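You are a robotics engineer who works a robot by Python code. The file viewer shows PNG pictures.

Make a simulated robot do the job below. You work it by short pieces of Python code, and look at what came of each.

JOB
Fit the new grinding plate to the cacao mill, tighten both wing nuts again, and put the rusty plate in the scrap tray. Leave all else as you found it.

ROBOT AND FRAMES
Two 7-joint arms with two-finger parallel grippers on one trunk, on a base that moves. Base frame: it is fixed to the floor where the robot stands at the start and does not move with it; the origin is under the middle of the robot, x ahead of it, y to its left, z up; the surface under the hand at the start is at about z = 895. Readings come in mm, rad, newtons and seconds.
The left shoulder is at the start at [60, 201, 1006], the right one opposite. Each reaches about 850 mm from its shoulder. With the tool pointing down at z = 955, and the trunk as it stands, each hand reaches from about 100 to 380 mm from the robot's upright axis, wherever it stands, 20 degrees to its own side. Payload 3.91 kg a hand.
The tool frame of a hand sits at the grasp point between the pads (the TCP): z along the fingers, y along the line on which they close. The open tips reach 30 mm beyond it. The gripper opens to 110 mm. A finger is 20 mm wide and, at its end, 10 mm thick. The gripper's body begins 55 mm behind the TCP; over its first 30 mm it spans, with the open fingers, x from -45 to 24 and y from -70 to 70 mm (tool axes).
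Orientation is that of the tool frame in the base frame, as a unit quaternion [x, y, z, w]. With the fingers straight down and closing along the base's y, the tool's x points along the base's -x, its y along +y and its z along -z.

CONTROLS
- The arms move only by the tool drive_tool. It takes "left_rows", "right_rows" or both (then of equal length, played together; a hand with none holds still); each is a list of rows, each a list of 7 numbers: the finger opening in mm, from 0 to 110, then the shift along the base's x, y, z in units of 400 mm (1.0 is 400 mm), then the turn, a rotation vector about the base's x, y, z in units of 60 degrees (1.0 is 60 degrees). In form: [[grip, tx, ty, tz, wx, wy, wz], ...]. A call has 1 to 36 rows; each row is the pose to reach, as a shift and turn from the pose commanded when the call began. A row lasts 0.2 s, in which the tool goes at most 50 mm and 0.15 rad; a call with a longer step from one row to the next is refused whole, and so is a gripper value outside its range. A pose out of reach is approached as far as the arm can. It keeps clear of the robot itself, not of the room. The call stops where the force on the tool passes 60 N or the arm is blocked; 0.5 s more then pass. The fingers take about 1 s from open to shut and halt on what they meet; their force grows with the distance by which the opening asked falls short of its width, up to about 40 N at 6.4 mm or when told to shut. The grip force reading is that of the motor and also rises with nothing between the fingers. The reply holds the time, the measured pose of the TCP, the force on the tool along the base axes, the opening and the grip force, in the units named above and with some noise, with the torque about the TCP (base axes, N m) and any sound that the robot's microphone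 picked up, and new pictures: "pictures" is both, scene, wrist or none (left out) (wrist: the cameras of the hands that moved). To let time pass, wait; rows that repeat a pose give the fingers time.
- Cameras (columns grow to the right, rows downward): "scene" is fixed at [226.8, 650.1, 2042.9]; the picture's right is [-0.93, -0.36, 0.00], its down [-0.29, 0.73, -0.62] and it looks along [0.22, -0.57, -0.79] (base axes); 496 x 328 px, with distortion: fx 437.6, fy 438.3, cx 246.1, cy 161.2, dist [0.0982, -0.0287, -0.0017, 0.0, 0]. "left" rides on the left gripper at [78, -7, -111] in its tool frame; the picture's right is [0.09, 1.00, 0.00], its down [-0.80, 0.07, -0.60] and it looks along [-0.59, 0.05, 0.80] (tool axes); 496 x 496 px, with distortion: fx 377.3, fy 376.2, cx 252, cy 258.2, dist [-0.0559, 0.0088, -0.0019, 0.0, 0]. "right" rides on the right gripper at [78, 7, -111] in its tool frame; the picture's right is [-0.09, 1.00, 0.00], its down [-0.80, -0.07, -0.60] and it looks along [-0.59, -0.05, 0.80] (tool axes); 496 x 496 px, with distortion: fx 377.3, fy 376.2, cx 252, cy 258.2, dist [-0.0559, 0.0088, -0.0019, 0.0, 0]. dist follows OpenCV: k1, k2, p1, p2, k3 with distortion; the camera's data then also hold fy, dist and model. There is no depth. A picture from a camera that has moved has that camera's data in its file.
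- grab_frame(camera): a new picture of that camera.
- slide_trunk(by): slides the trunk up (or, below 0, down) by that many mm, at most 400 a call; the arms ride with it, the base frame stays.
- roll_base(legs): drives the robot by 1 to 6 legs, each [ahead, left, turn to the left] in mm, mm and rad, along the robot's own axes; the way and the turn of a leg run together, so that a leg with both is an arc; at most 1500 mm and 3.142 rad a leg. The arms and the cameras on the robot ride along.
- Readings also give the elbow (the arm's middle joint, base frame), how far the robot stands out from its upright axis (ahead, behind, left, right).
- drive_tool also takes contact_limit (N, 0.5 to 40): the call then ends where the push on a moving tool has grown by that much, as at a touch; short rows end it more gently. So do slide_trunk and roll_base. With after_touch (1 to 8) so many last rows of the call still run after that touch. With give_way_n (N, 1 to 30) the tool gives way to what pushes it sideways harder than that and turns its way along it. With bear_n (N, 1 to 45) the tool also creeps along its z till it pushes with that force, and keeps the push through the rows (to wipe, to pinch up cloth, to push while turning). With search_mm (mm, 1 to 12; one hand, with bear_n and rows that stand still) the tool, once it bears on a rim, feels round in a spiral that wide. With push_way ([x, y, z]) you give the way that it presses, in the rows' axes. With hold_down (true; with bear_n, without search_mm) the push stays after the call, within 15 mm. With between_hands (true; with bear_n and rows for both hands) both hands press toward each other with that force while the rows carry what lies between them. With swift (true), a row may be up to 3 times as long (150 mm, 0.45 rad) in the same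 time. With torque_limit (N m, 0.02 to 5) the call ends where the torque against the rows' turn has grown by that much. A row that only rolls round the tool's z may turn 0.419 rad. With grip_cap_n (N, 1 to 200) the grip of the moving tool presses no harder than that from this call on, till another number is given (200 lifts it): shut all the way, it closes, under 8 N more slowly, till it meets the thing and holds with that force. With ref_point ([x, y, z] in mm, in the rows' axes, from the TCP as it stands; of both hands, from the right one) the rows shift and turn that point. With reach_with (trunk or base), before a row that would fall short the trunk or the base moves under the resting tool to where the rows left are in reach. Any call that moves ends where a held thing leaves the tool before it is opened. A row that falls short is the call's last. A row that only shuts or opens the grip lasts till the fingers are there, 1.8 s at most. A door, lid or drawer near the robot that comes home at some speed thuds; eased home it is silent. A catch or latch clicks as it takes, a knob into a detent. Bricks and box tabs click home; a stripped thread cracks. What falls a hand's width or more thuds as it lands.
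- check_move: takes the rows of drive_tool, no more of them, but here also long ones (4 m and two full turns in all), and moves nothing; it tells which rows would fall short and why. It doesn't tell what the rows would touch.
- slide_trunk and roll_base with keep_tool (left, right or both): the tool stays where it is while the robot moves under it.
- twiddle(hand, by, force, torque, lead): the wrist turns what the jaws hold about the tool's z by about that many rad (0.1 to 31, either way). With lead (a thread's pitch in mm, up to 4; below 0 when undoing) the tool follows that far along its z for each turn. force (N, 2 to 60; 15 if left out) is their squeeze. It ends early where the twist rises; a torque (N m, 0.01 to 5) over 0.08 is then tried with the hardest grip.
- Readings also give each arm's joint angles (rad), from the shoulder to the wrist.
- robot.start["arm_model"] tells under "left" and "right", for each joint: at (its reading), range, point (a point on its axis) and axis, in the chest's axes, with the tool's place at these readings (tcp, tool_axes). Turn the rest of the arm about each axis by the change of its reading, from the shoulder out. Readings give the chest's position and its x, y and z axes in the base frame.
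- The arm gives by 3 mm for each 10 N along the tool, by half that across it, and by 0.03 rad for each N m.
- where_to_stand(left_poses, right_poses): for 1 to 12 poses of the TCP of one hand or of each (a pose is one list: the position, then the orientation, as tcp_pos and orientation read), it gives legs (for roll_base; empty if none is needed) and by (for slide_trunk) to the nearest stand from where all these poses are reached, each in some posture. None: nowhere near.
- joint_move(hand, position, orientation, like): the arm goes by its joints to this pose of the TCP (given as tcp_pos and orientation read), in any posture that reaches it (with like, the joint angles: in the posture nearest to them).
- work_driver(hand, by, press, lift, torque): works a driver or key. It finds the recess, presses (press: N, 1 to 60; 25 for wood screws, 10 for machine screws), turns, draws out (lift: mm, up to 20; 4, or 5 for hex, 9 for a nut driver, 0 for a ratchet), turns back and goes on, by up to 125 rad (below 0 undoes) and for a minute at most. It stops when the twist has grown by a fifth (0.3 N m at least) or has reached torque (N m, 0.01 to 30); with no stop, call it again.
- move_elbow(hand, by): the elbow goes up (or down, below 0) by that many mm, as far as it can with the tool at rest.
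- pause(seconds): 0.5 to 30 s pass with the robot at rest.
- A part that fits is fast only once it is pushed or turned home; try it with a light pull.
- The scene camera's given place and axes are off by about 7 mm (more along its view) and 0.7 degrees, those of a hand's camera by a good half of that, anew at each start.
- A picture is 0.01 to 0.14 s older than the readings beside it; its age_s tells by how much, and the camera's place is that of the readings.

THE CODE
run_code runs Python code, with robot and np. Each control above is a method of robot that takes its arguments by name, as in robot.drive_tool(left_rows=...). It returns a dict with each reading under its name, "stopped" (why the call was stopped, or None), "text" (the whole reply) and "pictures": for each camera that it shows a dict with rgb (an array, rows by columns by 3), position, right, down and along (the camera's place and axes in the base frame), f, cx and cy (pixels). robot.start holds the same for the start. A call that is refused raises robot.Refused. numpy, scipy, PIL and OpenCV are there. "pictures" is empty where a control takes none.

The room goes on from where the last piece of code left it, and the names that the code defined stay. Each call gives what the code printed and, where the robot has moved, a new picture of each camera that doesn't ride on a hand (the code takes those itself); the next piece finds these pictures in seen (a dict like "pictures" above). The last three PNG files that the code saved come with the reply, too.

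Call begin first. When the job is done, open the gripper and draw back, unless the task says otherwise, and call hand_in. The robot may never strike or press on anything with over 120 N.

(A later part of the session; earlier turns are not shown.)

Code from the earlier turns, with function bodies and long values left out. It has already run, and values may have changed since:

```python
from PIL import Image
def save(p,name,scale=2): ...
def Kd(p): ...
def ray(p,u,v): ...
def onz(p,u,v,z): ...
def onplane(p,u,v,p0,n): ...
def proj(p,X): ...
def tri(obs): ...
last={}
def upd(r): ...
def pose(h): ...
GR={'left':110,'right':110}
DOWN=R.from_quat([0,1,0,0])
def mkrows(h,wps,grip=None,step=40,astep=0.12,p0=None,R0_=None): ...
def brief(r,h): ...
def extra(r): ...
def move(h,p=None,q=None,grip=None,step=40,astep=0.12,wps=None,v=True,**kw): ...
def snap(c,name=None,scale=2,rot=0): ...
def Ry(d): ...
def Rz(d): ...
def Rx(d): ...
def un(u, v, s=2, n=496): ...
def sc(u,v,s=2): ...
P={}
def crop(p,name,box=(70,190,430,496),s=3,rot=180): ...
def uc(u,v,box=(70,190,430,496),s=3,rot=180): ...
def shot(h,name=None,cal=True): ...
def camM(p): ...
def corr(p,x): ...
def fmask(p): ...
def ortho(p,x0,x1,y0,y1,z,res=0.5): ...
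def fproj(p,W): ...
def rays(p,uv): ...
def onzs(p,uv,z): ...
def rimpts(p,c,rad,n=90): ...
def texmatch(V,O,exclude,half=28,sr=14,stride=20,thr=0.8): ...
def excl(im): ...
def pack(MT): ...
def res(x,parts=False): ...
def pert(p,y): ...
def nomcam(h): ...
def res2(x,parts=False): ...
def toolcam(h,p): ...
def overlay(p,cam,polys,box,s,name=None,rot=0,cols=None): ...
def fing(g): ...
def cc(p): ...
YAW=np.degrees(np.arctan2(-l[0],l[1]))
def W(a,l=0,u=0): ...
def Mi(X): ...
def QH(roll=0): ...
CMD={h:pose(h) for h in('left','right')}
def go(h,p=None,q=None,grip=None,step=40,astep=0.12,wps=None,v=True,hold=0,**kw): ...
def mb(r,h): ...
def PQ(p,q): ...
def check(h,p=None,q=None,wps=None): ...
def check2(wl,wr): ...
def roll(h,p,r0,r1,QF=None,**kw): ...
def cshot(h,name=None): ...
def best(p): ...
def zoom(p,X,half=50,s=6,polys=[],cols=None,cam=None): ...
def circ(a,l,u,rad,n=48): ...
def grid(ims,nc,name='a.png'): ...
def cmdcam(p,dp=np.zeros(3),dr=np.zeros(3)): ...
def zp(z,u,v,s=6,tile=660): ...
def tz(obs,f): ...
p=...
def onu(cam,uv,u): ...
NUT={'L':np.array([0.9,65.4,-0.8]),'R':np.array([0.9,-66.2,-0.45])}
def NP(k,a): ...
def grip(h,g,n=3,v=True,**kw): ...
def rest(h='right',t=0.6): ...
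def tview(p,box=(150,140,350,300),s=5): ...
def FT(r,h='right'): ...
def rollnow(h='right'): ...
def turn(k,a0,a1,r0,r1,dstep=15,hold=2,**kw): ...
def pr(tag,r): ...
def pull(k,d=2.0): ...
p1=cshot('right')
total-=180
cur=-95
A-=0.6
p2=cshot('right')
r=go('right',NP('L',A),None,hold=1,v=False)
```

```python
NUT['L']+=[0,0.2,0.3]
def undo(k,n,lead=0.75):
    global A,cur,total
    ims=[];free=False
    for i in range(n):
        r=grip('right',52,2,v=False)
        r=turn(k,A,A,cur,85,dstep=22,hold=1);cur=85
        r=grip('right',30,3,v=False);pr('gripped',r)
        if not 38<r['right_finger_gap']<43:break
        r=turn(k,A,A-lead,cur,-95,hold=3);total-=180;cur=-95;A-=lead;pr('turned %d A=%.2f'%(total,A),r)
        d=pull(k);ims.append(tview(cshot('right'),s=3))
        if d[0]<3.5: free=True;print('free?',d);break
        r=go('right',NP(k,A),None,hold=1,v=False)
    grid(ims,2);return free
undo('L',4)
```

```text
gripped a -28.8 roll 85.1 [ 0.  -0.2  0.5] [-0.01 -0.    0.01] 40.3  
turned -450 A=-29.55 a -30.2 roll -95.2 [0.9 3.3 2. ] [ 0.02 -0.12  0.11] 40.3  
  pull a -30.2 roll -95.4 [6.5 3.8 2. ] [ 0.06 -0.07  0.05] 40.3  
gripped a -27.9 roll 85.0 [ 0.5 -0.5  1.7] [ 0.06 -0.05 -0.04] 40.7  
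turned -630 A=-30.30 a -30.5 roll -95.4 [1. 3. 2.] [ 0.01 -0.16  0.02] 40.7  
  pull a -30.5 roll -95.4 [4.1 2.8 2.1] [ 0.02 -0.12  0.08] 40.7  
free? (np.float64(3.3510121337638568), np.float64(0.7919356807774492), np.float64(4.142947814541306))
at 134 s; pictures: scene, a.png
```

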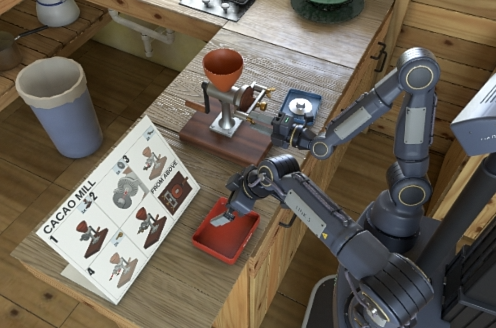

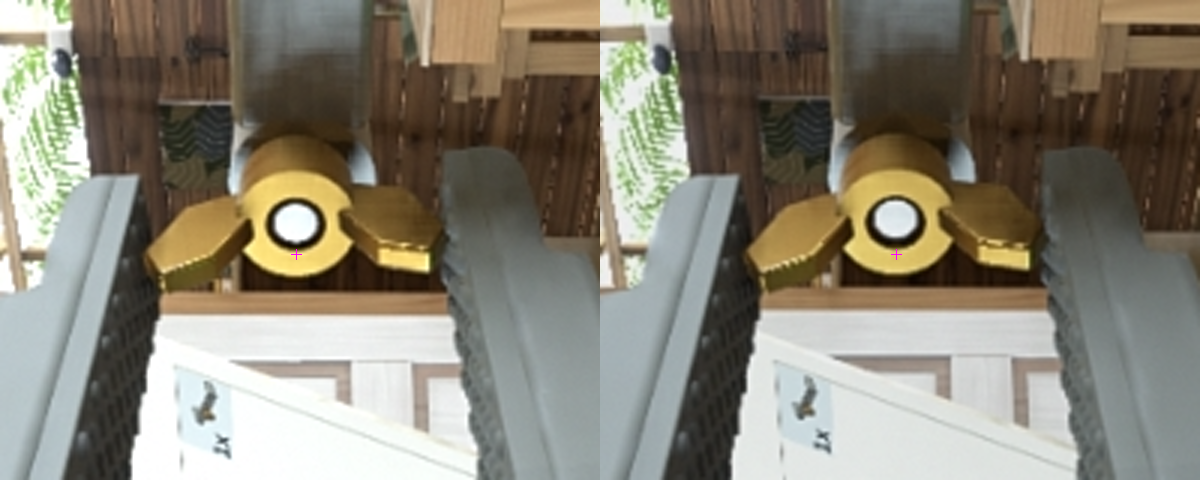

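```python
for d in (3,4,5):
    r=go('right',NP('L',A-d),None,step=1,hold=3,v=False);F,_=pr('pull %d'%d,r)
    if F[0]>9:break
Image.fromarray(tview(cshot('right'))).save('a.png')
```

```text
pull 3 a -30.5 roll -95.4 [10.  4.  2.] [ 0.04 -0.09  0.11] 40.7
at 136 s; pictures: scene, a.png
```

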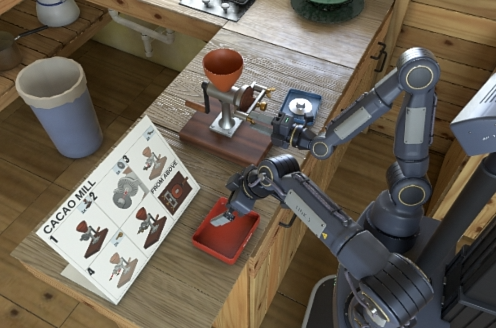

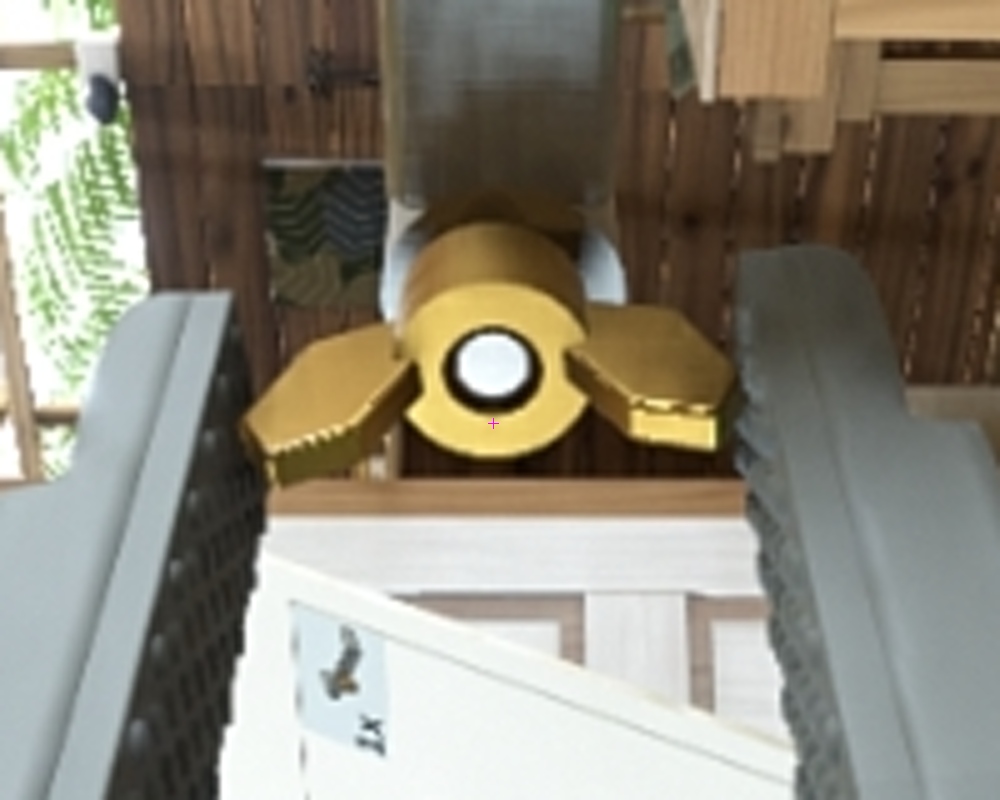

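```python
r=go('right',NP('L',A),None,hold=1,v=False)
def undo(k,n,lead=0.62):
    global A,cur,total
    ims=[];free=False
    for i in range(n):
        r=grip('right',52,2,v=False)
        r=turn(k,A,A,cur,85,dstep=22,hold=1);cur=85
        r=grip('right',30,3,v=False);pr('gripped',r)
        if not 38<r['right_finger_gap']<43:break
        r=turn(k,A,A-lead,cur,-95,hold=3);total-=180;cur=-95;A-=lead;pr('turned %d A=%.2f'%(total,A),r)
        d=pull(k,3);ims.append(tview(cshot('right'),s=3))
        if d[0]<4.5: free=True;print('free?',d);break
        r=go('right',NP(k,A),None,hold=1,v=False)
    grid(ims,2);return free
undo('L',4)
```

```text
gripped a -29.4 roll 84.9 [ 0.2 -0.3  1.4] [ 0.01 -0.02  0.03] 40.7  
turned -810 A=-30.92 a -30.2 roll -95.3 [1.7 2.1 2.6] [ 0.01 -0.07  0.03] 40.7  
  pull a -30.2 roll -95.3 [8.1 2.4 3. ] [ 0.04 -0.06  0.07] 40.7  
gripped a -30.1 roll 85.1 [-0.1 -0.3  0. ] [-0.01  0.02  0.03] 40.4  
turned -990 A=-31.54 a -31.4 roll -94.9 [-0.6  1.1  2.4] [-0.03 -0.14 -0.01] 40.4  
  pull a -31.4 roll -95.0 [7.4 3.1 1.6] [-0.01 -0.11  0.06] 40.4  
gripped a -31.0 roll 85.0 [0.1 0.1 0. ] [0.02 0.01 0.01] 40.6  
turned -1170 A=-32.16 a -30.2 roll -95.2 [1.1 3.1 3. ] [0.06 0.09 0.04] 40.6  
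  pull a -30.2 roll -95.2 [7.5 2.2 3.1] [ 0.03 -0.07  0.09] 40.6  
gripped a -31.6 roll 85.0 [-0.3  0.1 -0. ] [-0.03 -0.01  0.03] 40.4  
turned -1350 A=-32.78 a -32.9 roll -95.1 [-0.8  0.9  3.8] [ 0.   -0.01 -0.03] 40.4  
  pull a -32.9 roll -95.1 [7.4 2.5 3.5] [ 0.01 -0.04  0.11] 40.4
at 179 s; pictures: scene, a.png
```

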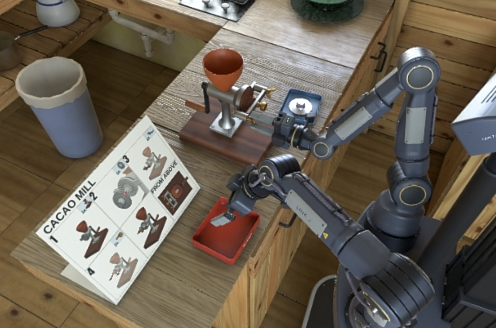

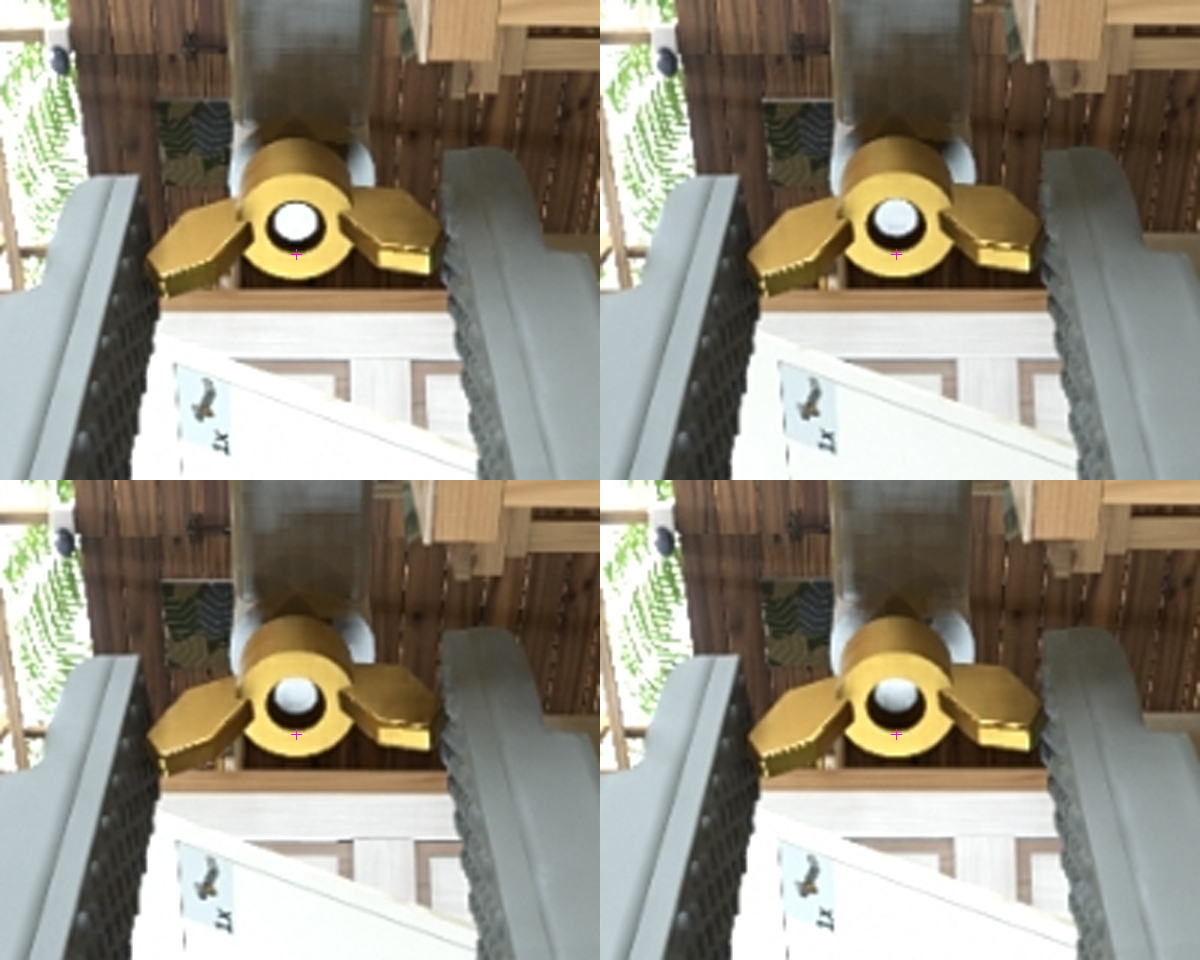

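```python
undo('L',6)
```

```text
gripped a -31.4 roll 85.0 [0.2 0.  1.4] [-0.02 -0.06  0.04] 40.2  
turned -1530 A=-33.40 a -33.1 roll -95.3 [-1.   0.5  2.4] [-0.03 -0.03  0.02] 40.2  
  pull a -35.6 roll -94.9 [0.2 1.2 1.5] [ 0.   -0.04  0.06] 40.2  
free? (np.float64(1.3189580848066922), np.float64(-1.0833456240025388), np.float64(0.23561246080415346))
at 190 s; pictures: scene, a.png
```

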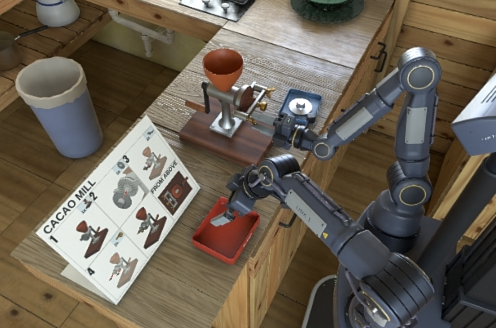

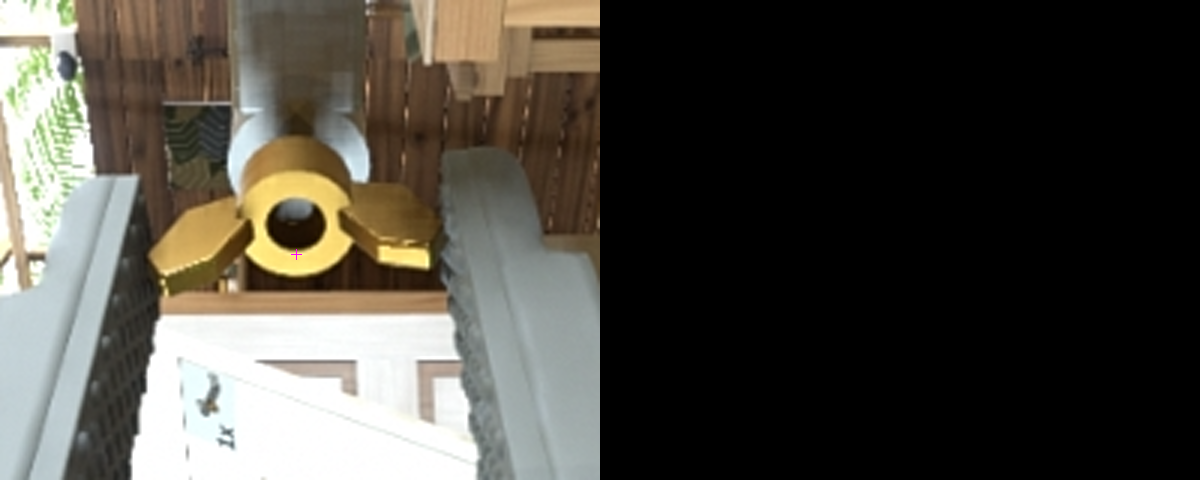

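```python
r=go('right',NP('L',-46),None,step=2,hold=2,contact_limit=6)
p1=cshot('right','Loff1')
r=go('right',NP('L',-85),None,step=10,hold=2)
p2=cshot('right','Loff2')
Image.fromarray(np.vstack([tview(p1,(150,100,350,260)),tview(p2,(150,100,350,260))])).save('a.png')
```

```text
right W [ 504.5 -209.  1083.7] M [-45.4  64.7  -2.3] cmdM [-46.   65.6  -0.5] rot [ -0.5   0.  -94.9] Fm [-0.2  0.3  0.2] Tm [-0.02 -0.    0.  ] gap 40.2 gf 40.4 stop None
right W [ 465.4 -204.2 1084.7] M [-84.8  64.7  -1.3] cmdM [-85.   65.6  -0.5] rot [ -0.5   0.  -94.9] Fm [-0.   0.4 -0.2] Tm [ 0.01 -0.02  0.  ] gap 40.2 gf 40.1 stop None
at 194 s; pictures: scene, a.png
```

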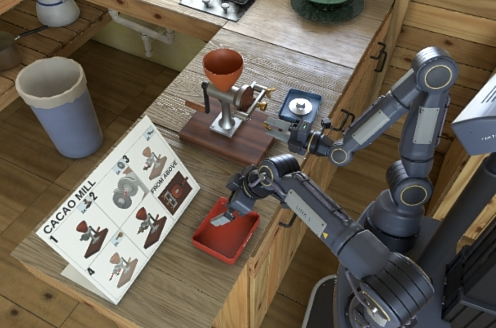

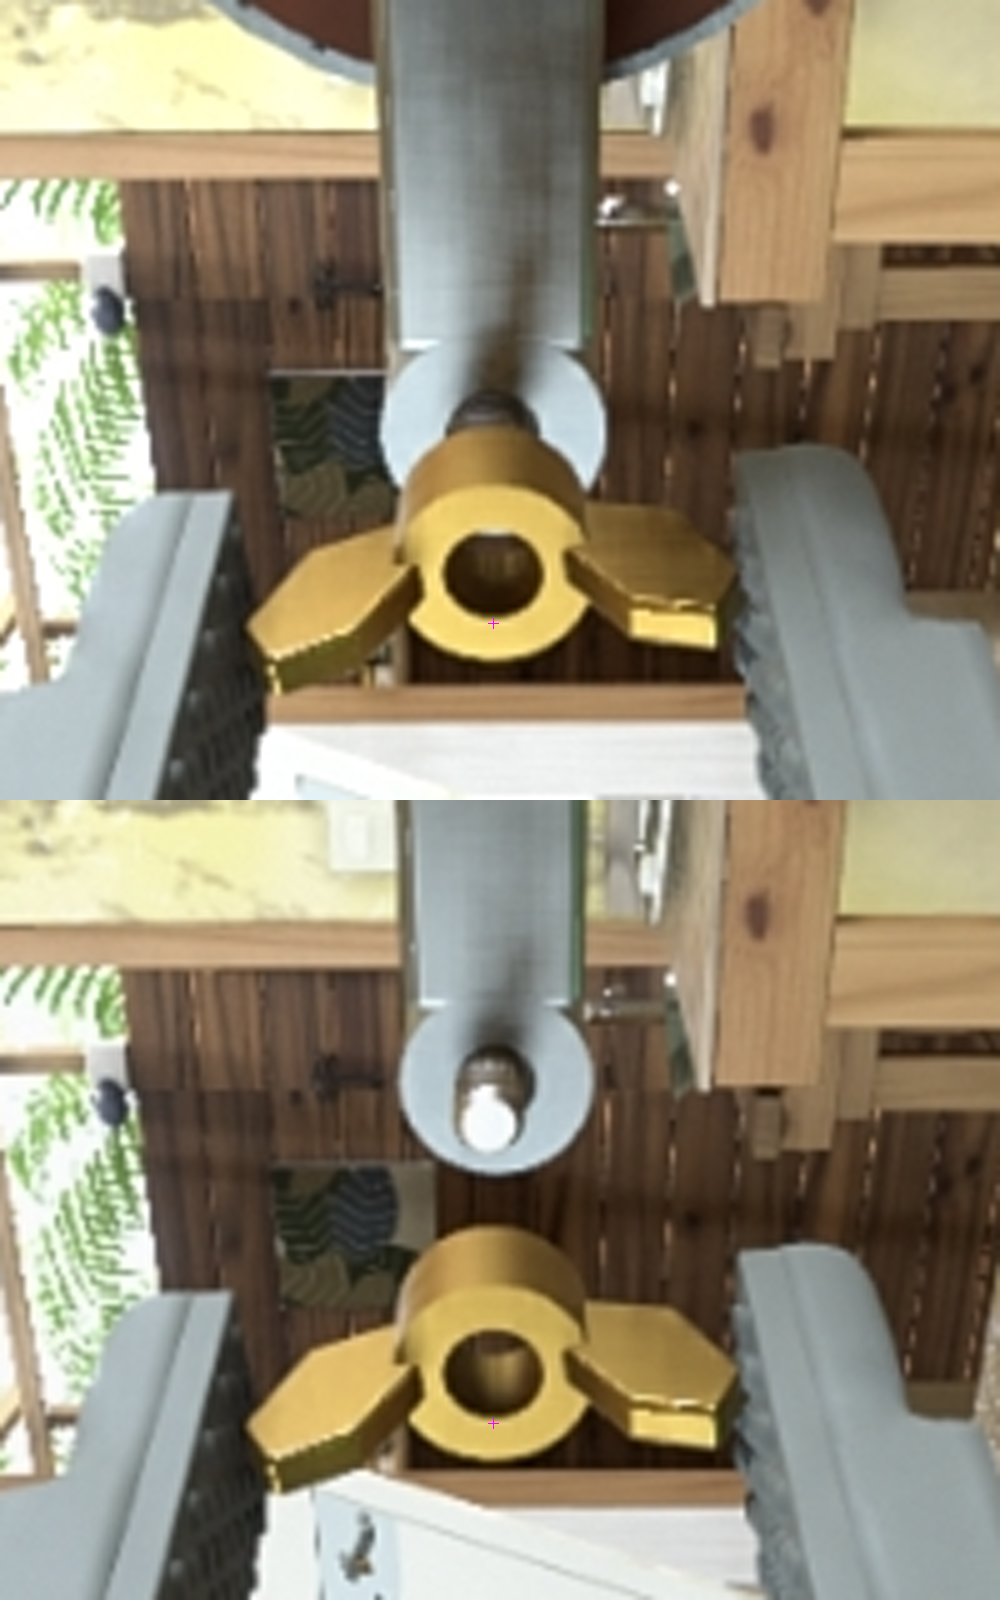

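```python
r=go('left',[430,330,1150],Ry(-35)*DOWN,v=False)
r=roll('right',W(-100,66,0),-95,0,v=False)
SPOT={'L':np.array([545,-85.]),'R':np.array([470,-95.])}
r=go('right',wps=[([450,-130,1070],Ry(-60)*DOWN),([*SPOT['L'],1020],DOWN)],v=False)
r=go('right',[*SPOT['L'],950],DOWN,step=20,hold=2)
p=cshot('right');crop(p,'a.png',(0,0,496,330),2,0)
```

```text
Traceback (most recent call last):
  File "code33", line 3, in <module>
    r=roll('right',W(-100,66,0),-95,0,v=False)
  File "code21", line 5, in roll
    return go(h,wps=[(p,QF(r0+(r1-r0)*i/n)) for i in range(1,n+1)],astep=0.3,**kw)
  File "code17", line 23, in go
    r=upd(robot.drive_tool(**{h+'_rows':rows},**kw))
          ~~~~~~~~~~~~~~~~^^^^^^^^^^^^^^^^^^^^^^^^^
Refused: row 1 steps farther than a row can; nothing moved
at 195 s; pictures: scene
```

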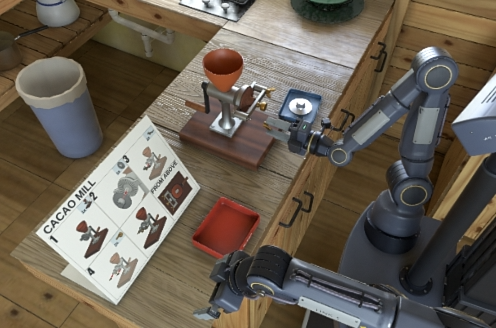

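```python
r=go('right',W(-100,66,0),QH(0),v=False)
SPOT={'L':np.array([545,-85.]),'R':np.array([470,-95.])}
r=go('right',wps=[([450,-130,1070],Ry(-60)*DOWN),([*SPOT['L'],1020],DOWN)],v=False)
r=go('right',[*SPOT['L'],950],DOWN,step=20,hold=2)
p=cshot('right');crop(p,'a.png',(0,0,496,330),2,0)
```

```text
right W [545.2 -85.8 948.5] M [ -19.8  191.8 -137.5] cmdM [ -20.1  192.6 -136. ] rot [-5.6 89.6 -5.2] Fm [0.3 0.4 0.1] Tm [-0.02  0.02  0.  ] gap 40.2 gf 40.3 stop None
at 204 s; pictures: scene, a.png
```

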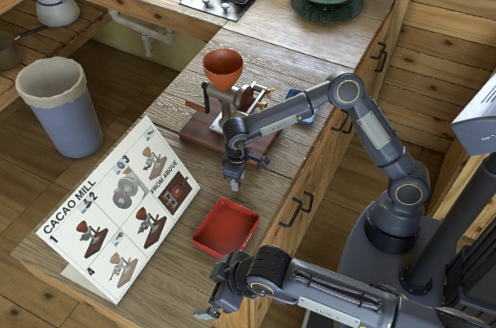

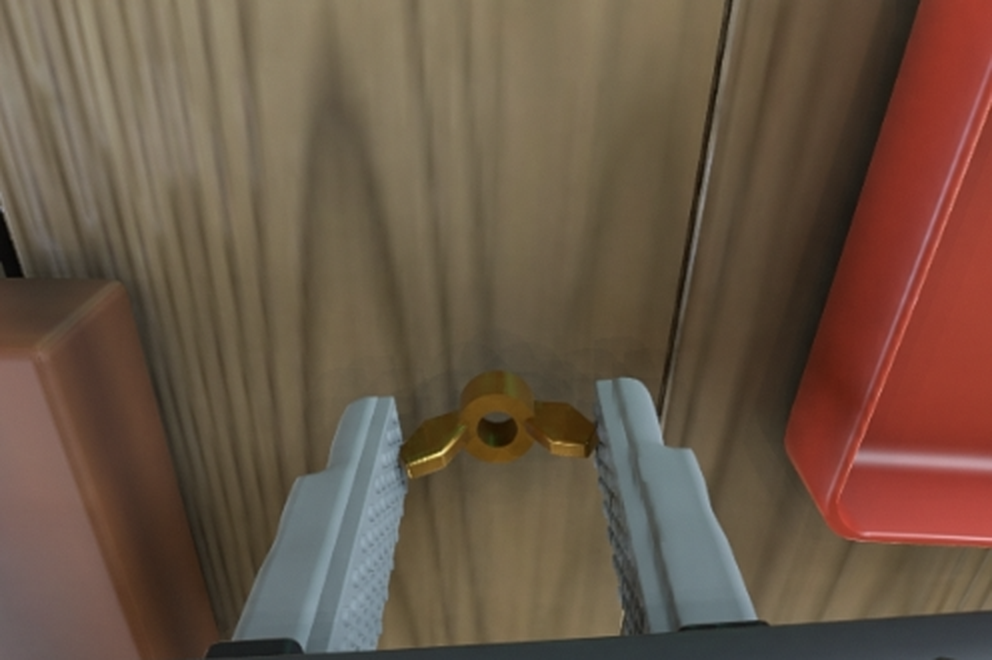

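```python
def Fw(r,h='right'): return np.array(r.get(h+'_mean force',r[h+'_wrist_force']))
def touch(h,d,maxd,step=0.7,thr=1.8,v=True,hold=3):
    d=np.array(d,float);d/=np.linalg.norm(d)
    F0=Fw(upd(robot.pause(seconds=0.6)),h);p0=CMD[h][0].copy();s=0
    while s<maxd-1e-6:
        s=min(maxd,s+step)
        r=go(h,p0+d*s,None,hold=hold,v=False);F=Fw(r,h)-F0
        if v:print('  %.1f'%s,CMD[h][0].round(1),r[h+'_tcp_pos'],F.round(1),r['stopped'] or '')
        if -F@d>thr or r['stopped']:return True
    return False
r=go('right',[*SPOT['L'],939],DOWN,step=5,hold=1,v=False)
print(touch('right',[0,0,-1],9))
```

```text
0.7 [545.  -85.  938.3] [545.3, -83.9, 937.4] [ 0.4 -0.  -0. ] 
  1.4 [545.  -85.  937.6] [545.0, -84.7, 936.5] [ 0.3 -0.   0.2] 
  2.1 [545.  -85.  936.9] [544.5, -85.0, 936.0] [0.4 0.2 0.2] 
  2.8 [545.  -85.  936.2] [544.5, -85.0, 936.1] [ 0.5 -0.1  0.4] 
  3.5 [545.  -85.  935.5] [544.4, -83.8, 934.4] [ 0.4  0.1 -0.1] 
  4.2 [545.  -85.  934.8] [545.6, -84.6, 933.9] [0.  0.2 0.5] 
  4.9 [545.  -85.  934.1] [545.6, -84.6, 933.9] [ 0.4 -0.1  2.5] 
True
at 212 s; pictures: scene
```

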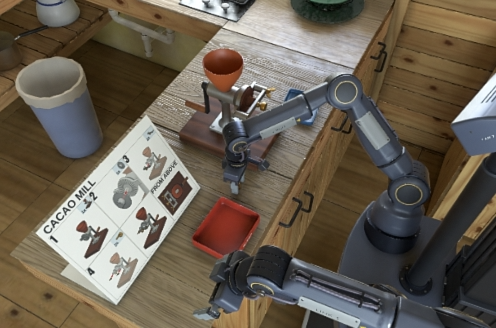

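```python
ZN={'L':934.7}
r=go('right',[*SPOT['L'],934.6],DOWN,hold=1,v=False)
p1=cshot('right','Ldown_held')
r=grip('right',44,3,v=False);r=grip('right',54,3,v=False)
p2=cshot('right','Ldown_open')
r=go('right',[*SPOT['L'],1020],DOWN,step=20,v=False)
r=go('right',wps=[([450,-130,1070],Ry(-60)*DOWN),(W(-100,66,0),QH(-5))],v=False)
r=go('right',NP('R',-90),QH(-5),v=False)
r=go('right',NP('R',-60),QH(-5),step=15,v=False)
r=go('right',NP('R',-28),QH(-5),step=8,hold=2,contact_limit=6)
p3=cshot('right')
r=grip('right',30)
p4=cshot('right')
grid([tview(p,s=3) for p in(p1,p2,p3,p4)],2)
```

```text
right W [ 507.  -341.1 1084.8] M [-27.1 -66.2  -1.2] cmdM [-28.  -66.2  -0.5] rot [-0.4 -0.1 -5.2] Fm [0.1 0.4 0.2] Tm [-0.01 -0.01  0.01] gap 54.5 gf 0.0 stop None
right W [ 507.1 -341.2 1084.8] M [-27.  -66.3  -1.2] cmdM [-28.  -66.2  -0.5] rot [-0.3 -0.5 -4.9] Fm [0.1 0.2 0.2] Tm [ 0.   -0.01 -0.03] gap 40.5 gf 39.8 stop None
at 227 s; pictures: scene, a.png
```

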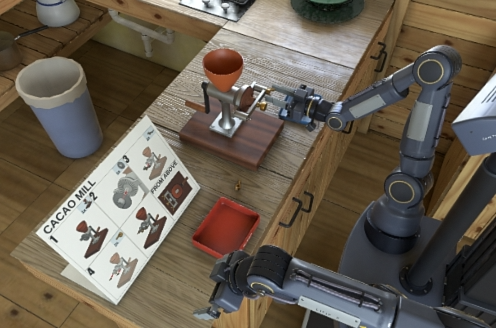

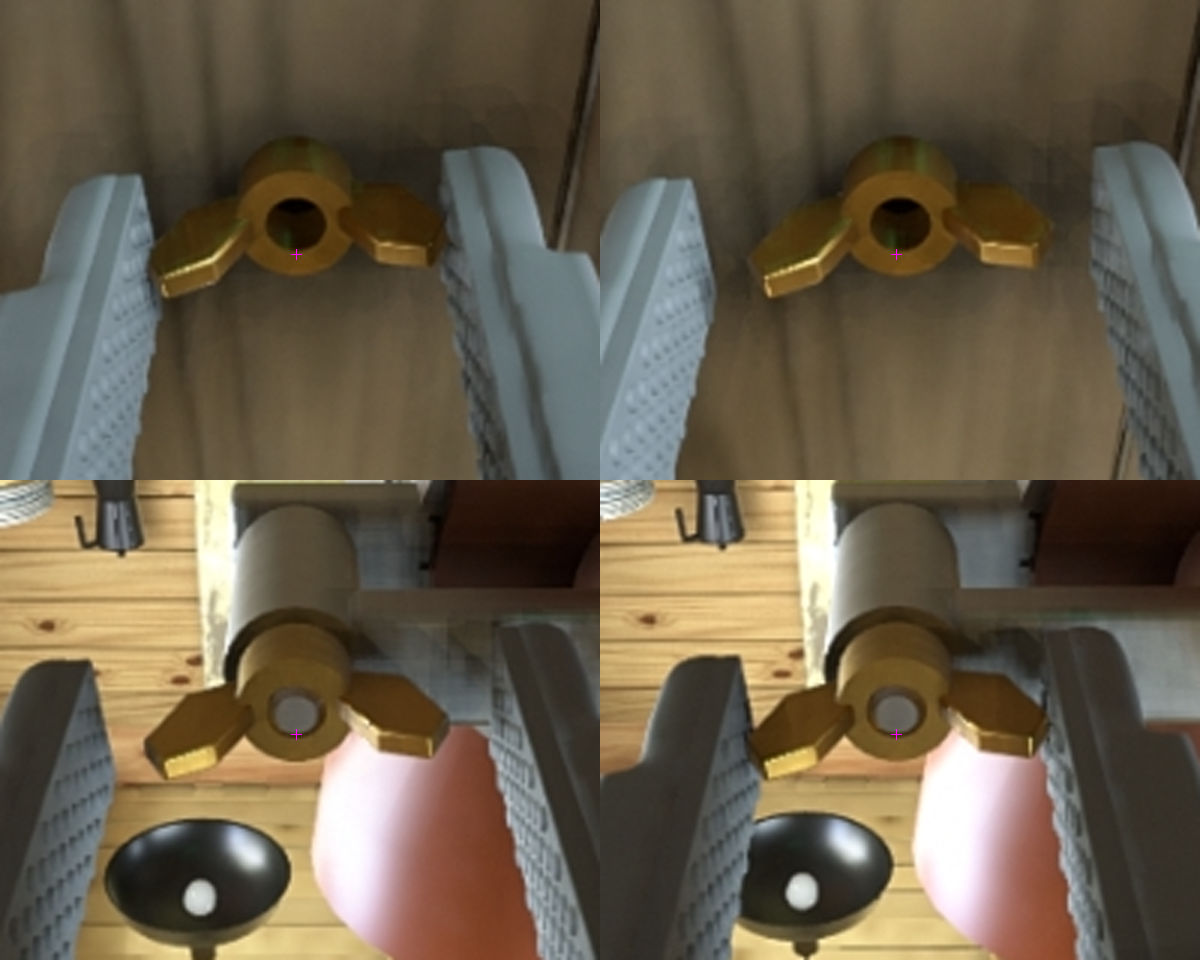

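```python
cur=-5;A=-28.
for i in range(8):
    cur-=2 if i<4 else 6
    r=go('right',NP('R',-28),QH(cur),hold=1,v=False);pr(cur,r)
r=turn('R',A,A-0.3,cur,-95);total=-90;cur=-95;A-=0.3;pr('turned',r)
undo('R',4)
```

```text
-7 a -27.0 roll -6.8 [-0.2  0.2  1.6] [ 0.13 -0.07  0.02] 40.5  
-9 a -27.0 roll -8.9 [-0.3  1.8  2.6] [ 0.09 -0.11  0.02] 40.5  
-11 a -27.0 roll -10.8 [-0.3  0.8  1.5] [ 0.04 -0.05  0.04] 40.5  
-13 a -27.0 roll -12.8 [0.4 1.5 2.1] [0.06 0.02 0.02] 40.5  
-19 a -27.1 roll -18.8 [0.3 1.  2.1] [ 0.02 -0.08 -0.03] 40.5  
-25 a -27.1 roll -24.8 [1.  1.  1.9] [ 0.03 -0.08 -0.03] 40.5  
-31 a -27.1 roll -31.0 [-0.4  0.9  2.2] [ 0.03 -0.1   0.04] 40.5  
-37 a -27.1 roll -37.0 [1.  2.3 3. ] [ 0.05 -0.01  0.05] 40.5  
turned a -27.3 roll -95.0 [-0.3  0.5  2.1] [ 0.03 -0.16  0.  ] 40.5  
gripped a -26.9 roll 85.2 [0.1 0.2 1.4] [ 0.03 -0.06 -0.02] 40.4  
turned -270 A=-28.92 a -28.2 roll -95.4 [0.9 2.4 2.4] [0.01 0.   0.06] 40.4  
  pull a -28.2 roll -95.5 [6.4 2.6 2.2] [-0.    0.03  0.06] 40.4  
gripped a -28.4 roll 85.1 [-0.3 -0.1  1.2] [-0.   -0.06  0.01] 40.5  
turned -450 A=-29.54 a -29.0 roll -95.2 [-0.3  0.1  2.4] [ 0.01 -0.12  0.  ] 40.5  
  pull a -29.0 roll -95.0 [ 6.7 -0.6  2.2] [-0.02 -0.12  0.03] 40.5  
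gripped a -28.5 roll 85.0 [0.3 0.1 0.7] [ 0.   -0.01 -0.01] 40.3  
turned -630 A=-30.16 a -28.6 roll -95.2 [ 0.  -0.4  2.5] [0.05 0.02 0.04] 40.3  
  pull a -28.6 roll -95.2 [ 6.2 -1.1  2.4] [ 0.03 -0.01  0.  ] 40.3  
gripped a -29.7 roll 85.0 [0.2 0.1 0.4] [ 0.02 -0.05 -0.01] 40.6  
turned -810 A=-30.78 a -31.2 roll -95.4 [ 1.1 -2.3  3.3] [ 0.02 -0.12 -0.01] 40.6  
  pull a -31.3 roll -95.4 [ 6.  -1.8  2.6] [ 0.02 -0.14 -0.04] 40.6
at 275 s; pictures: scene, a.png
```

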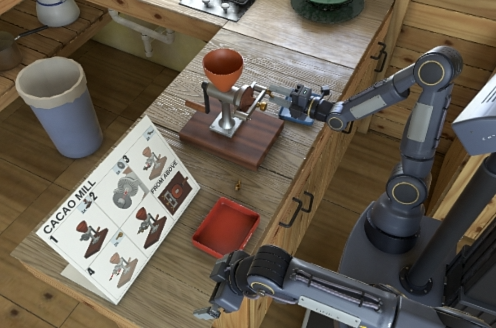

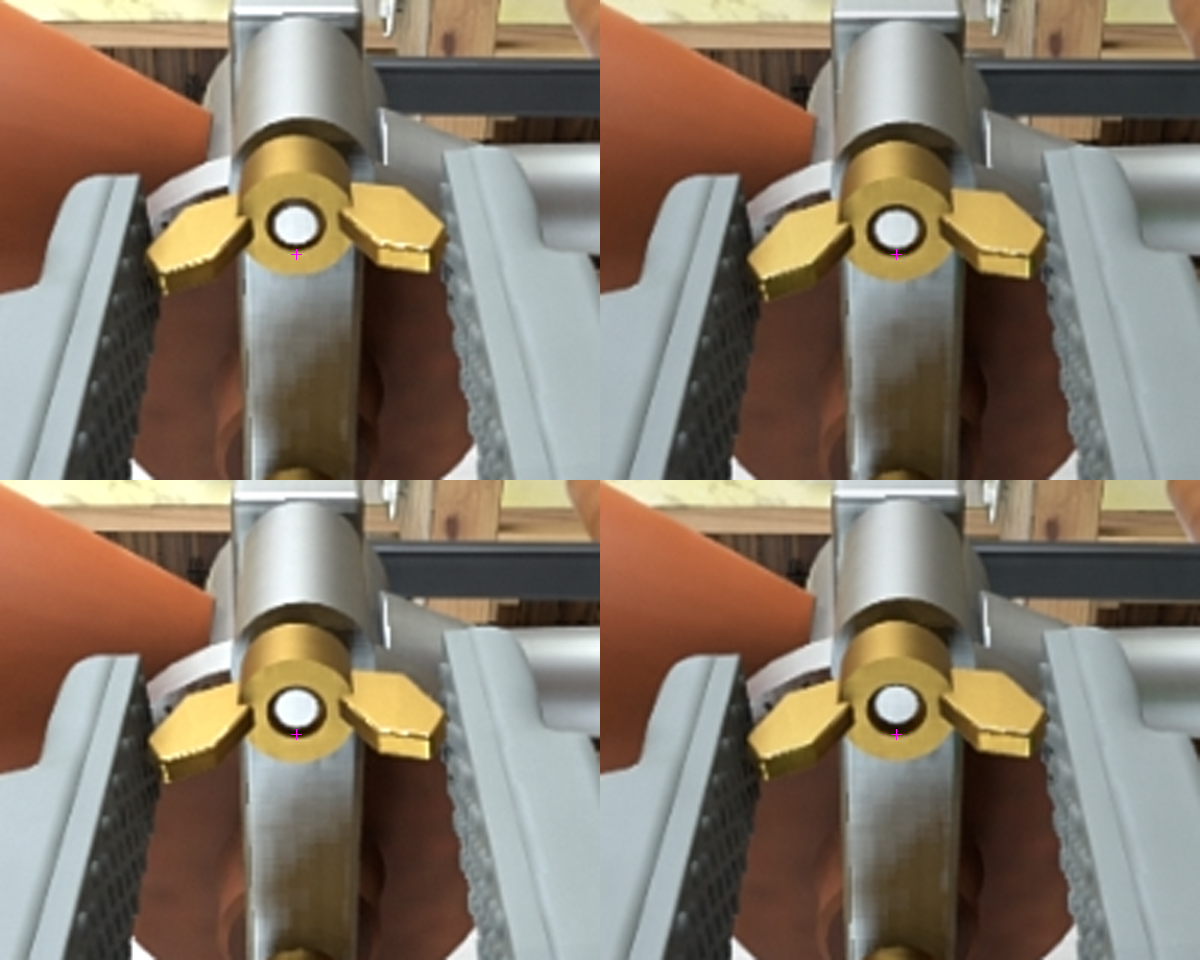

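```python
undo('R',5)
```

```text
gripped a -30.1 roll 85.0 [-0.   0.3 -0. ] [ 0.01 -0.02  0.03] 40.7  
turned -990 A=-31.40 a -31.5 roll -95.2 [ 1.  -1.8  2.5] [ 0.06 -0.08 -0.03] 40.7  
  pull a -31.5 roll -95.2 [ 6.3 -1.8  2.7] [ 0.05 -0.13 -0.02] 40.7  
gripped a -31.2 roll 85.2 [-0.1  0.   0.6] [-0.03 -0.01 -0.04] 40.5  
turned -1170 A=-32.02 a -31.9 roll -95.3 [ 0.6 -1.7  2.6] [ 0.04 -0.1  -0.02] 40.5  
  pull a -31.9 roll -95.3 [ 6.2 -1.6  2.9] [ 0.02 -0.12 -0.02] 40.5  
gripped a -31.4 roll 84.9 [-0.   0.2  0.8] [ 0.03 -0.03 -0.01] 40.4  
turned -1350 A=-32.64 a -33.3 roll -95.0 [-0.6 -2.3  2.8] [-0.03 -0.07  0.  ] 40.4  
  pull a -33.3 roll -95.0 [ 7.4 -2.8  2.6] [-0.04 -0.09 -0.03] 40.4  
gripped a -32.9 roll 84.9 [ 0.1 -0.2  1.5] [-0.01 -0.05 -0.02] 40.3  
turned -1530 A=-33.26 a -32.9 roll -95.1 [-0.2 -1.1  1.8] [ 0.01 -0.07 -0.05] 40.3  
  pull a -35.3 roll -95.0 [-0.4 -0.6 -0.2] [-0.01  0.04 -0.07] 40.3  
free? (np.float64(-0.735226234220348), np.float64(0.3520978221447613), np.float64(-0.38312841207558673))
at 316 s; pictures: scene, a.png
```

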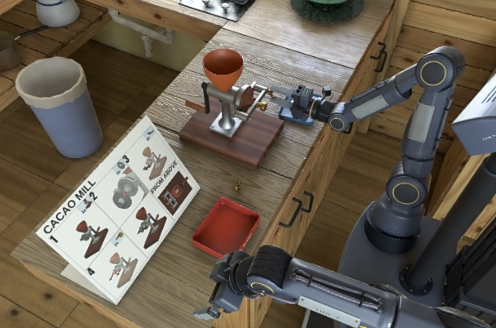

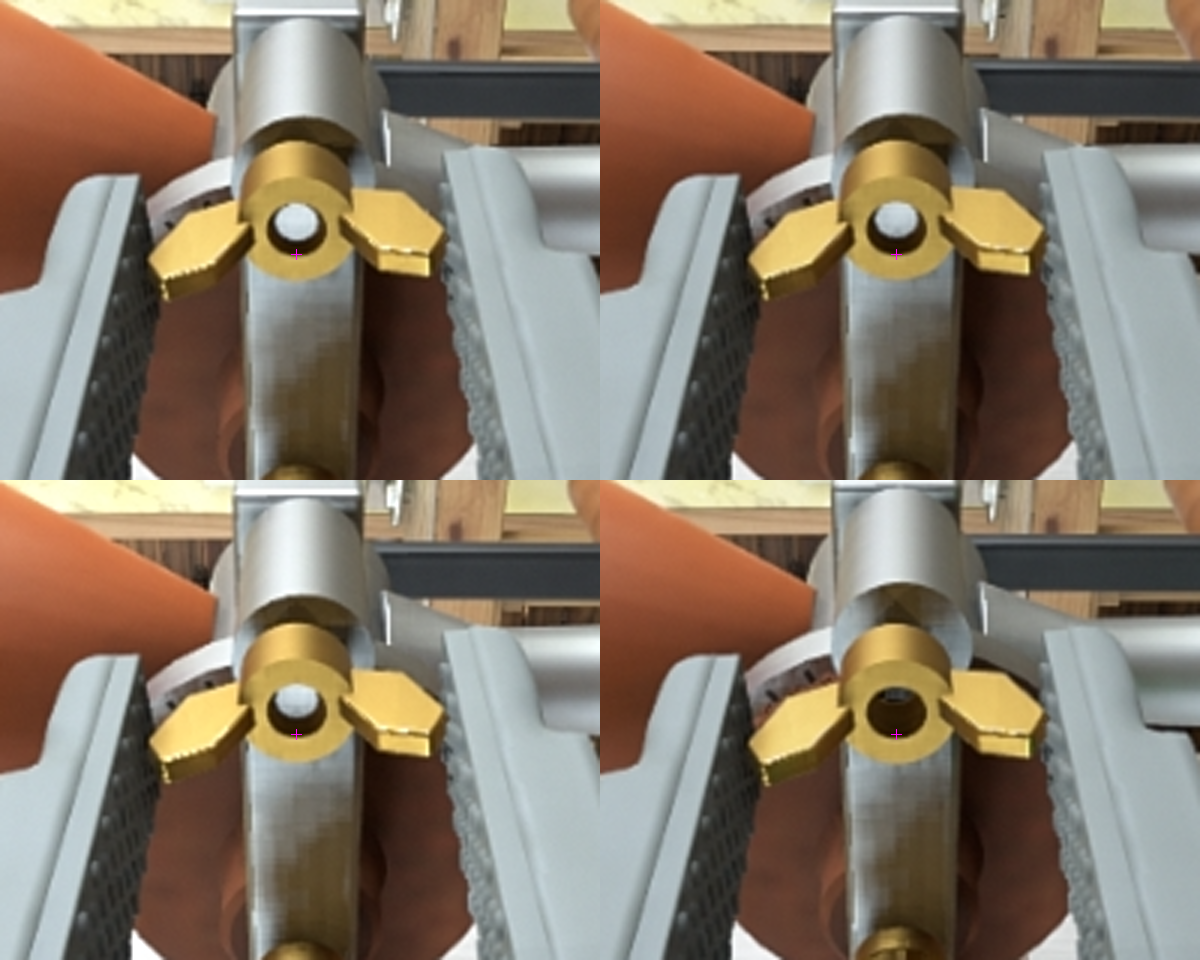

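```python
r=go('right',NP('R',-46),None,step=2,hold=2,contact_limit=6)
p1=cshot('right','Roff1')
r=go('right',NP('R',-85),None,step=10,hold=2)
p2=cshot('right','Roff2')
r=go('right',W(-100,-40,0),QH(0),v=False)
r=go('right',W(-100,66,0),QH(0),v=False)
r=go('right',wps=[([440,-130,1070],Ry(-60)*DOWN),([*SPOT['R'],1020],DOWN)],v=False)
r=go('right',[*SPOT['R'],950],DOWN,step=20,v=False)
r=go('right',[*SPOT['R'],938],DOWN,step=5,hold=1,v=False)
print(touch('right',[0,0,-1],9))
p3=cshot('right','Rdown_held')
grid([tview(p,(150,100,350,280),s=3) for p in(p1,p2,p3)],2)
```

```text
right W [ 489.6 -337.9 1084.3] M [-44.8 -65.1  -1.7] cmdM [-46.  -66.2  -0.5] rot [ -0.3   0.1 -95. ] Fm [-0.1  0.1  0.2] Tm [0.03 0.01 0.02] gap 40.3 gf 40.2 stop None
right W [ 450.5 -334.3 1083.7] M [-84.  -66.2  -2.3] cmdM [-85.  -66.2  -0.5] rot [ -0.3   0.1 -95. ] Fm [-0.1  0.2 -0.7] Tm [ 0.   -0.01  0.01] gap 40.3 gf 40.2 stop None
  0.7 [470.  -95.  937.3] [469.3, -95.7, 935.8] [-0.2  0.1  0.4] 
  1.4 [470.  -95.  936.6] [471.1, -95.7, 934.3] [-0.4 -0.1  0.6] 
  2.1 [470.  -95.  935.9] [471.6, -96.6, 934.0] [0.  0.  0.6] 
  2.8 [470.  -95.  935.2] [471.6, -96.6, 934.1] [-0.1  0.3  0.4] 
  3.5 [470.  -95.  934.5] [471.6, -96.5, 933.5] [-0.2 -0.1  1. ] 
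  4.2 [470.  -95.  933.8] [471.9, -97.1, 933.5] [-0.7  1.   2.1] 
True
at 337 s; pictures: scene, a.png
```

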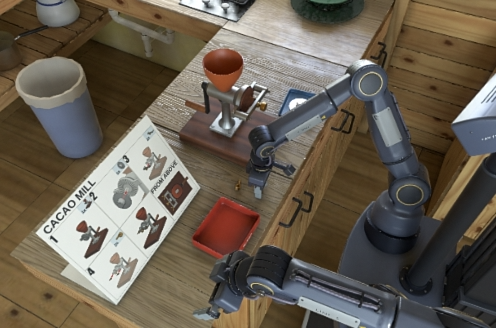

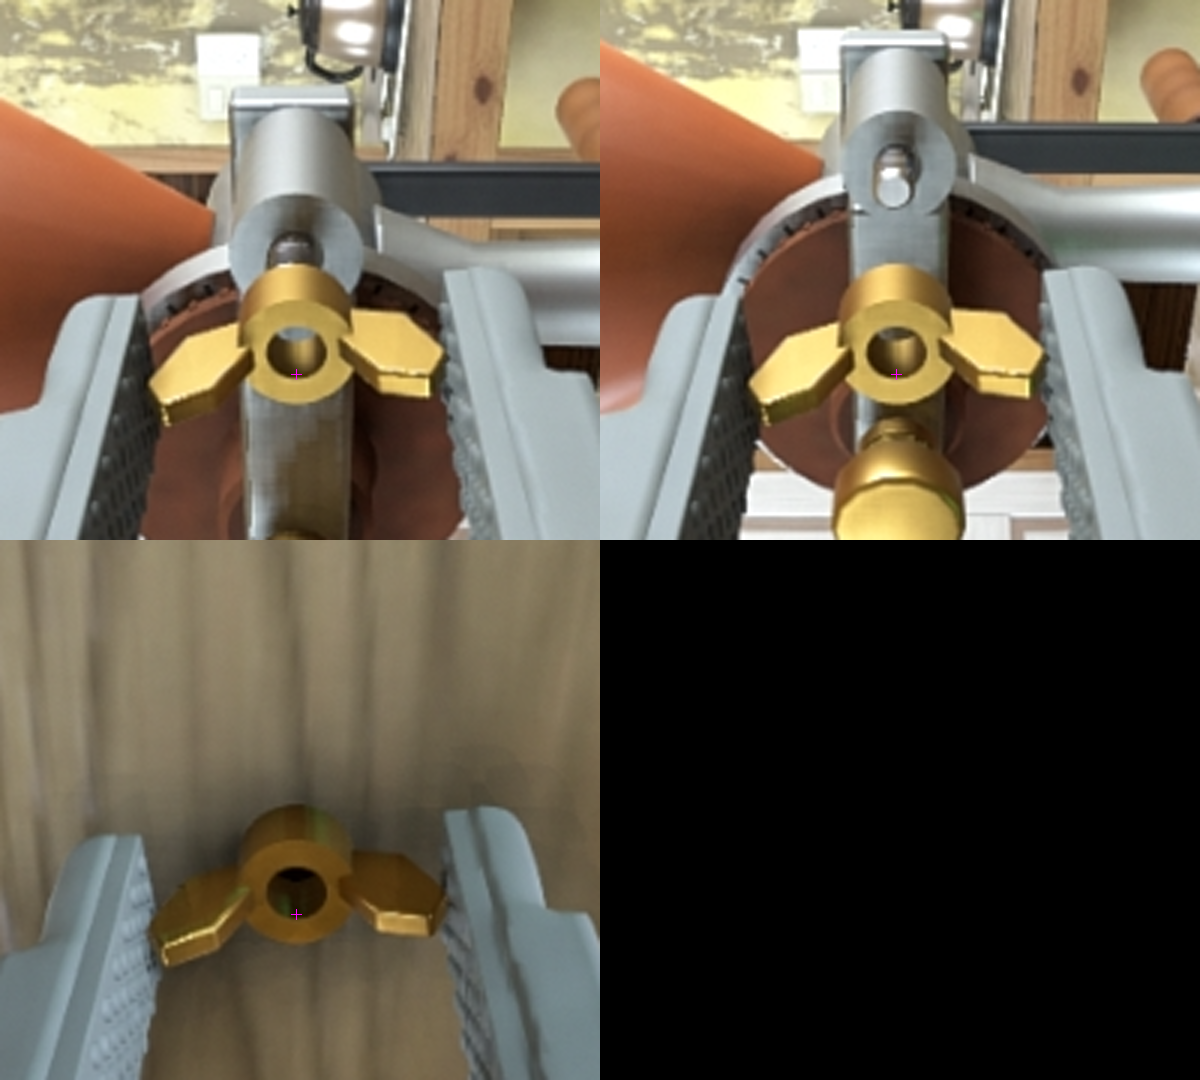

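```python
ZN['R']=934.4
r=go('right',[*SPOT['R'],934.4],DOWN,hold=1,v=False)
r=grip('right',44,3,v=False);r=grip('right',54,3,v=False)
P['Rdown_open']=cshot('right')
r=go('right',[*SPOT['R'],1020],DOWN,step=20,v=False)
P['nuts']=cshot('right')
QW=Rz(45)*Ry(-45)*DOWN
pw=W(10,-30,0)-190*QW.apply([0,0,1]);print(pw)
r=go('right',wps=[([420,-130,1100],Ry(-30)*DOWN),([400,-330,1200],Ry(-45)*DOWN),(pw,QW)],grip=110)
P['w0']=cshot('right');crop(P['w0'],'a.png')
check('left',wps=[(W(-130,250,50),QH(0)),(W(-120,150,0),QH(90)),(W(-120,35,0),QH(90)),(W(-7,35,0),QH(90))])
```

```text
[ 453.181 -404.621 1220.312]
CMD reset; off by [-26.381  35.821 -13.012]
right W [ 426.8 -368.8 1207.3] M [-103.4 -103.3  121.3] cmdM [-103.4 -103.3  121.3] rot [-28.   43.9 -11.5] Fm [ 0.4 -0.1  0.7] Tm [ 0.02 -0.01 -0.01] gap 109.8 gf 0.2 stop None
  * right hand out of reach, approached as far as the arm can row 15 (row 15: joint 6, 7 at its end (1 is at the shoulder); short by 7.0 mm and 0.052 rad)
12 every row is in reach
at 347 s; pictures: scene, a.png
```

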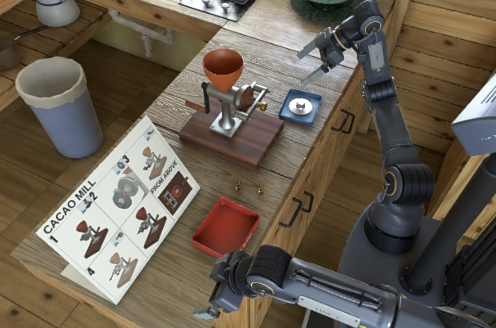

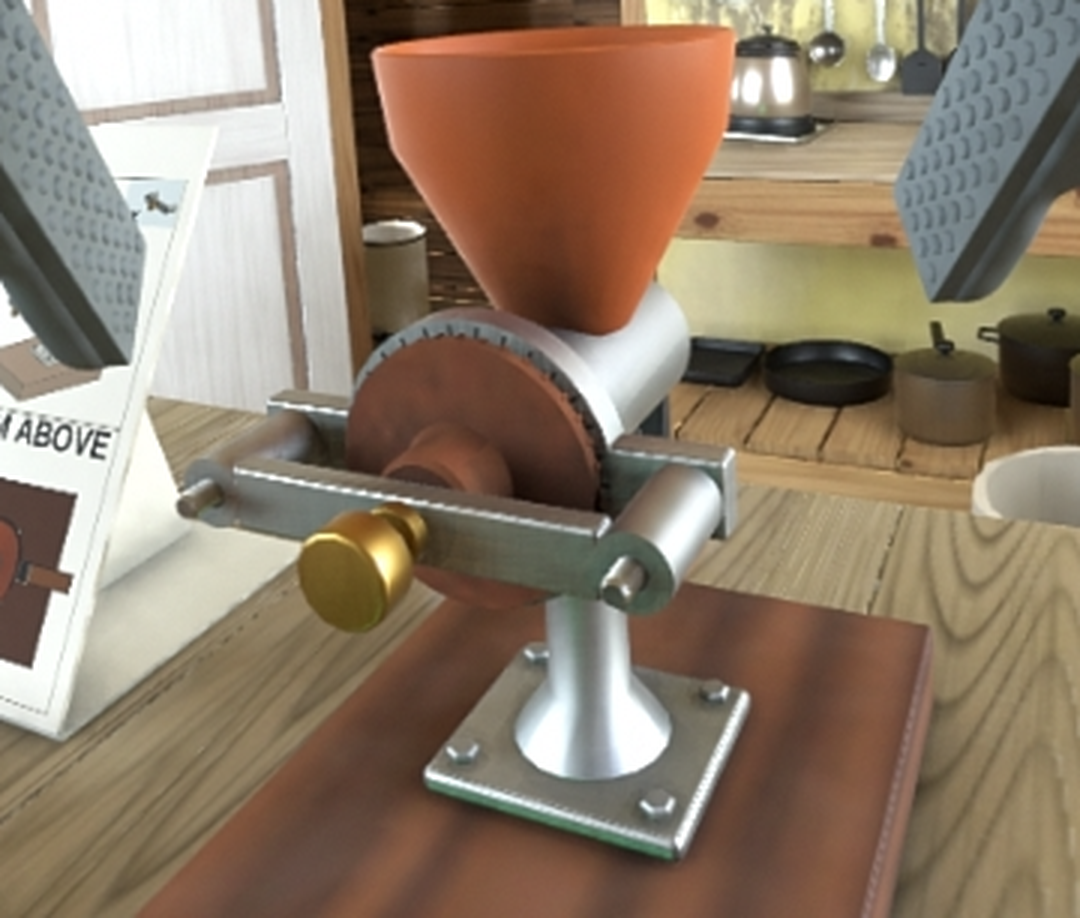

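```python
print(last['right_joint angles'],last['right_elbow'],last['left_joint angles'],last['chest position'])
print(pose('right')[1].as_matrix())
```

```text
[-2.087, -1.091, -0.527, 1.508, 1.625, -2.0, -3.009] [207.4, -501.0, 1062.6] [-0.351, -0.195, -0.328, 1.737, -0.428, 0.99, 0.023] [0.9, 0.2, 1003.6]
[[-0.652 -0.385  0.653]
 [-0.271  0.923  0.274]
 [-0.708  0.002 -0.706]]
at 347 s; pictures: none, as the robot has not moved
```

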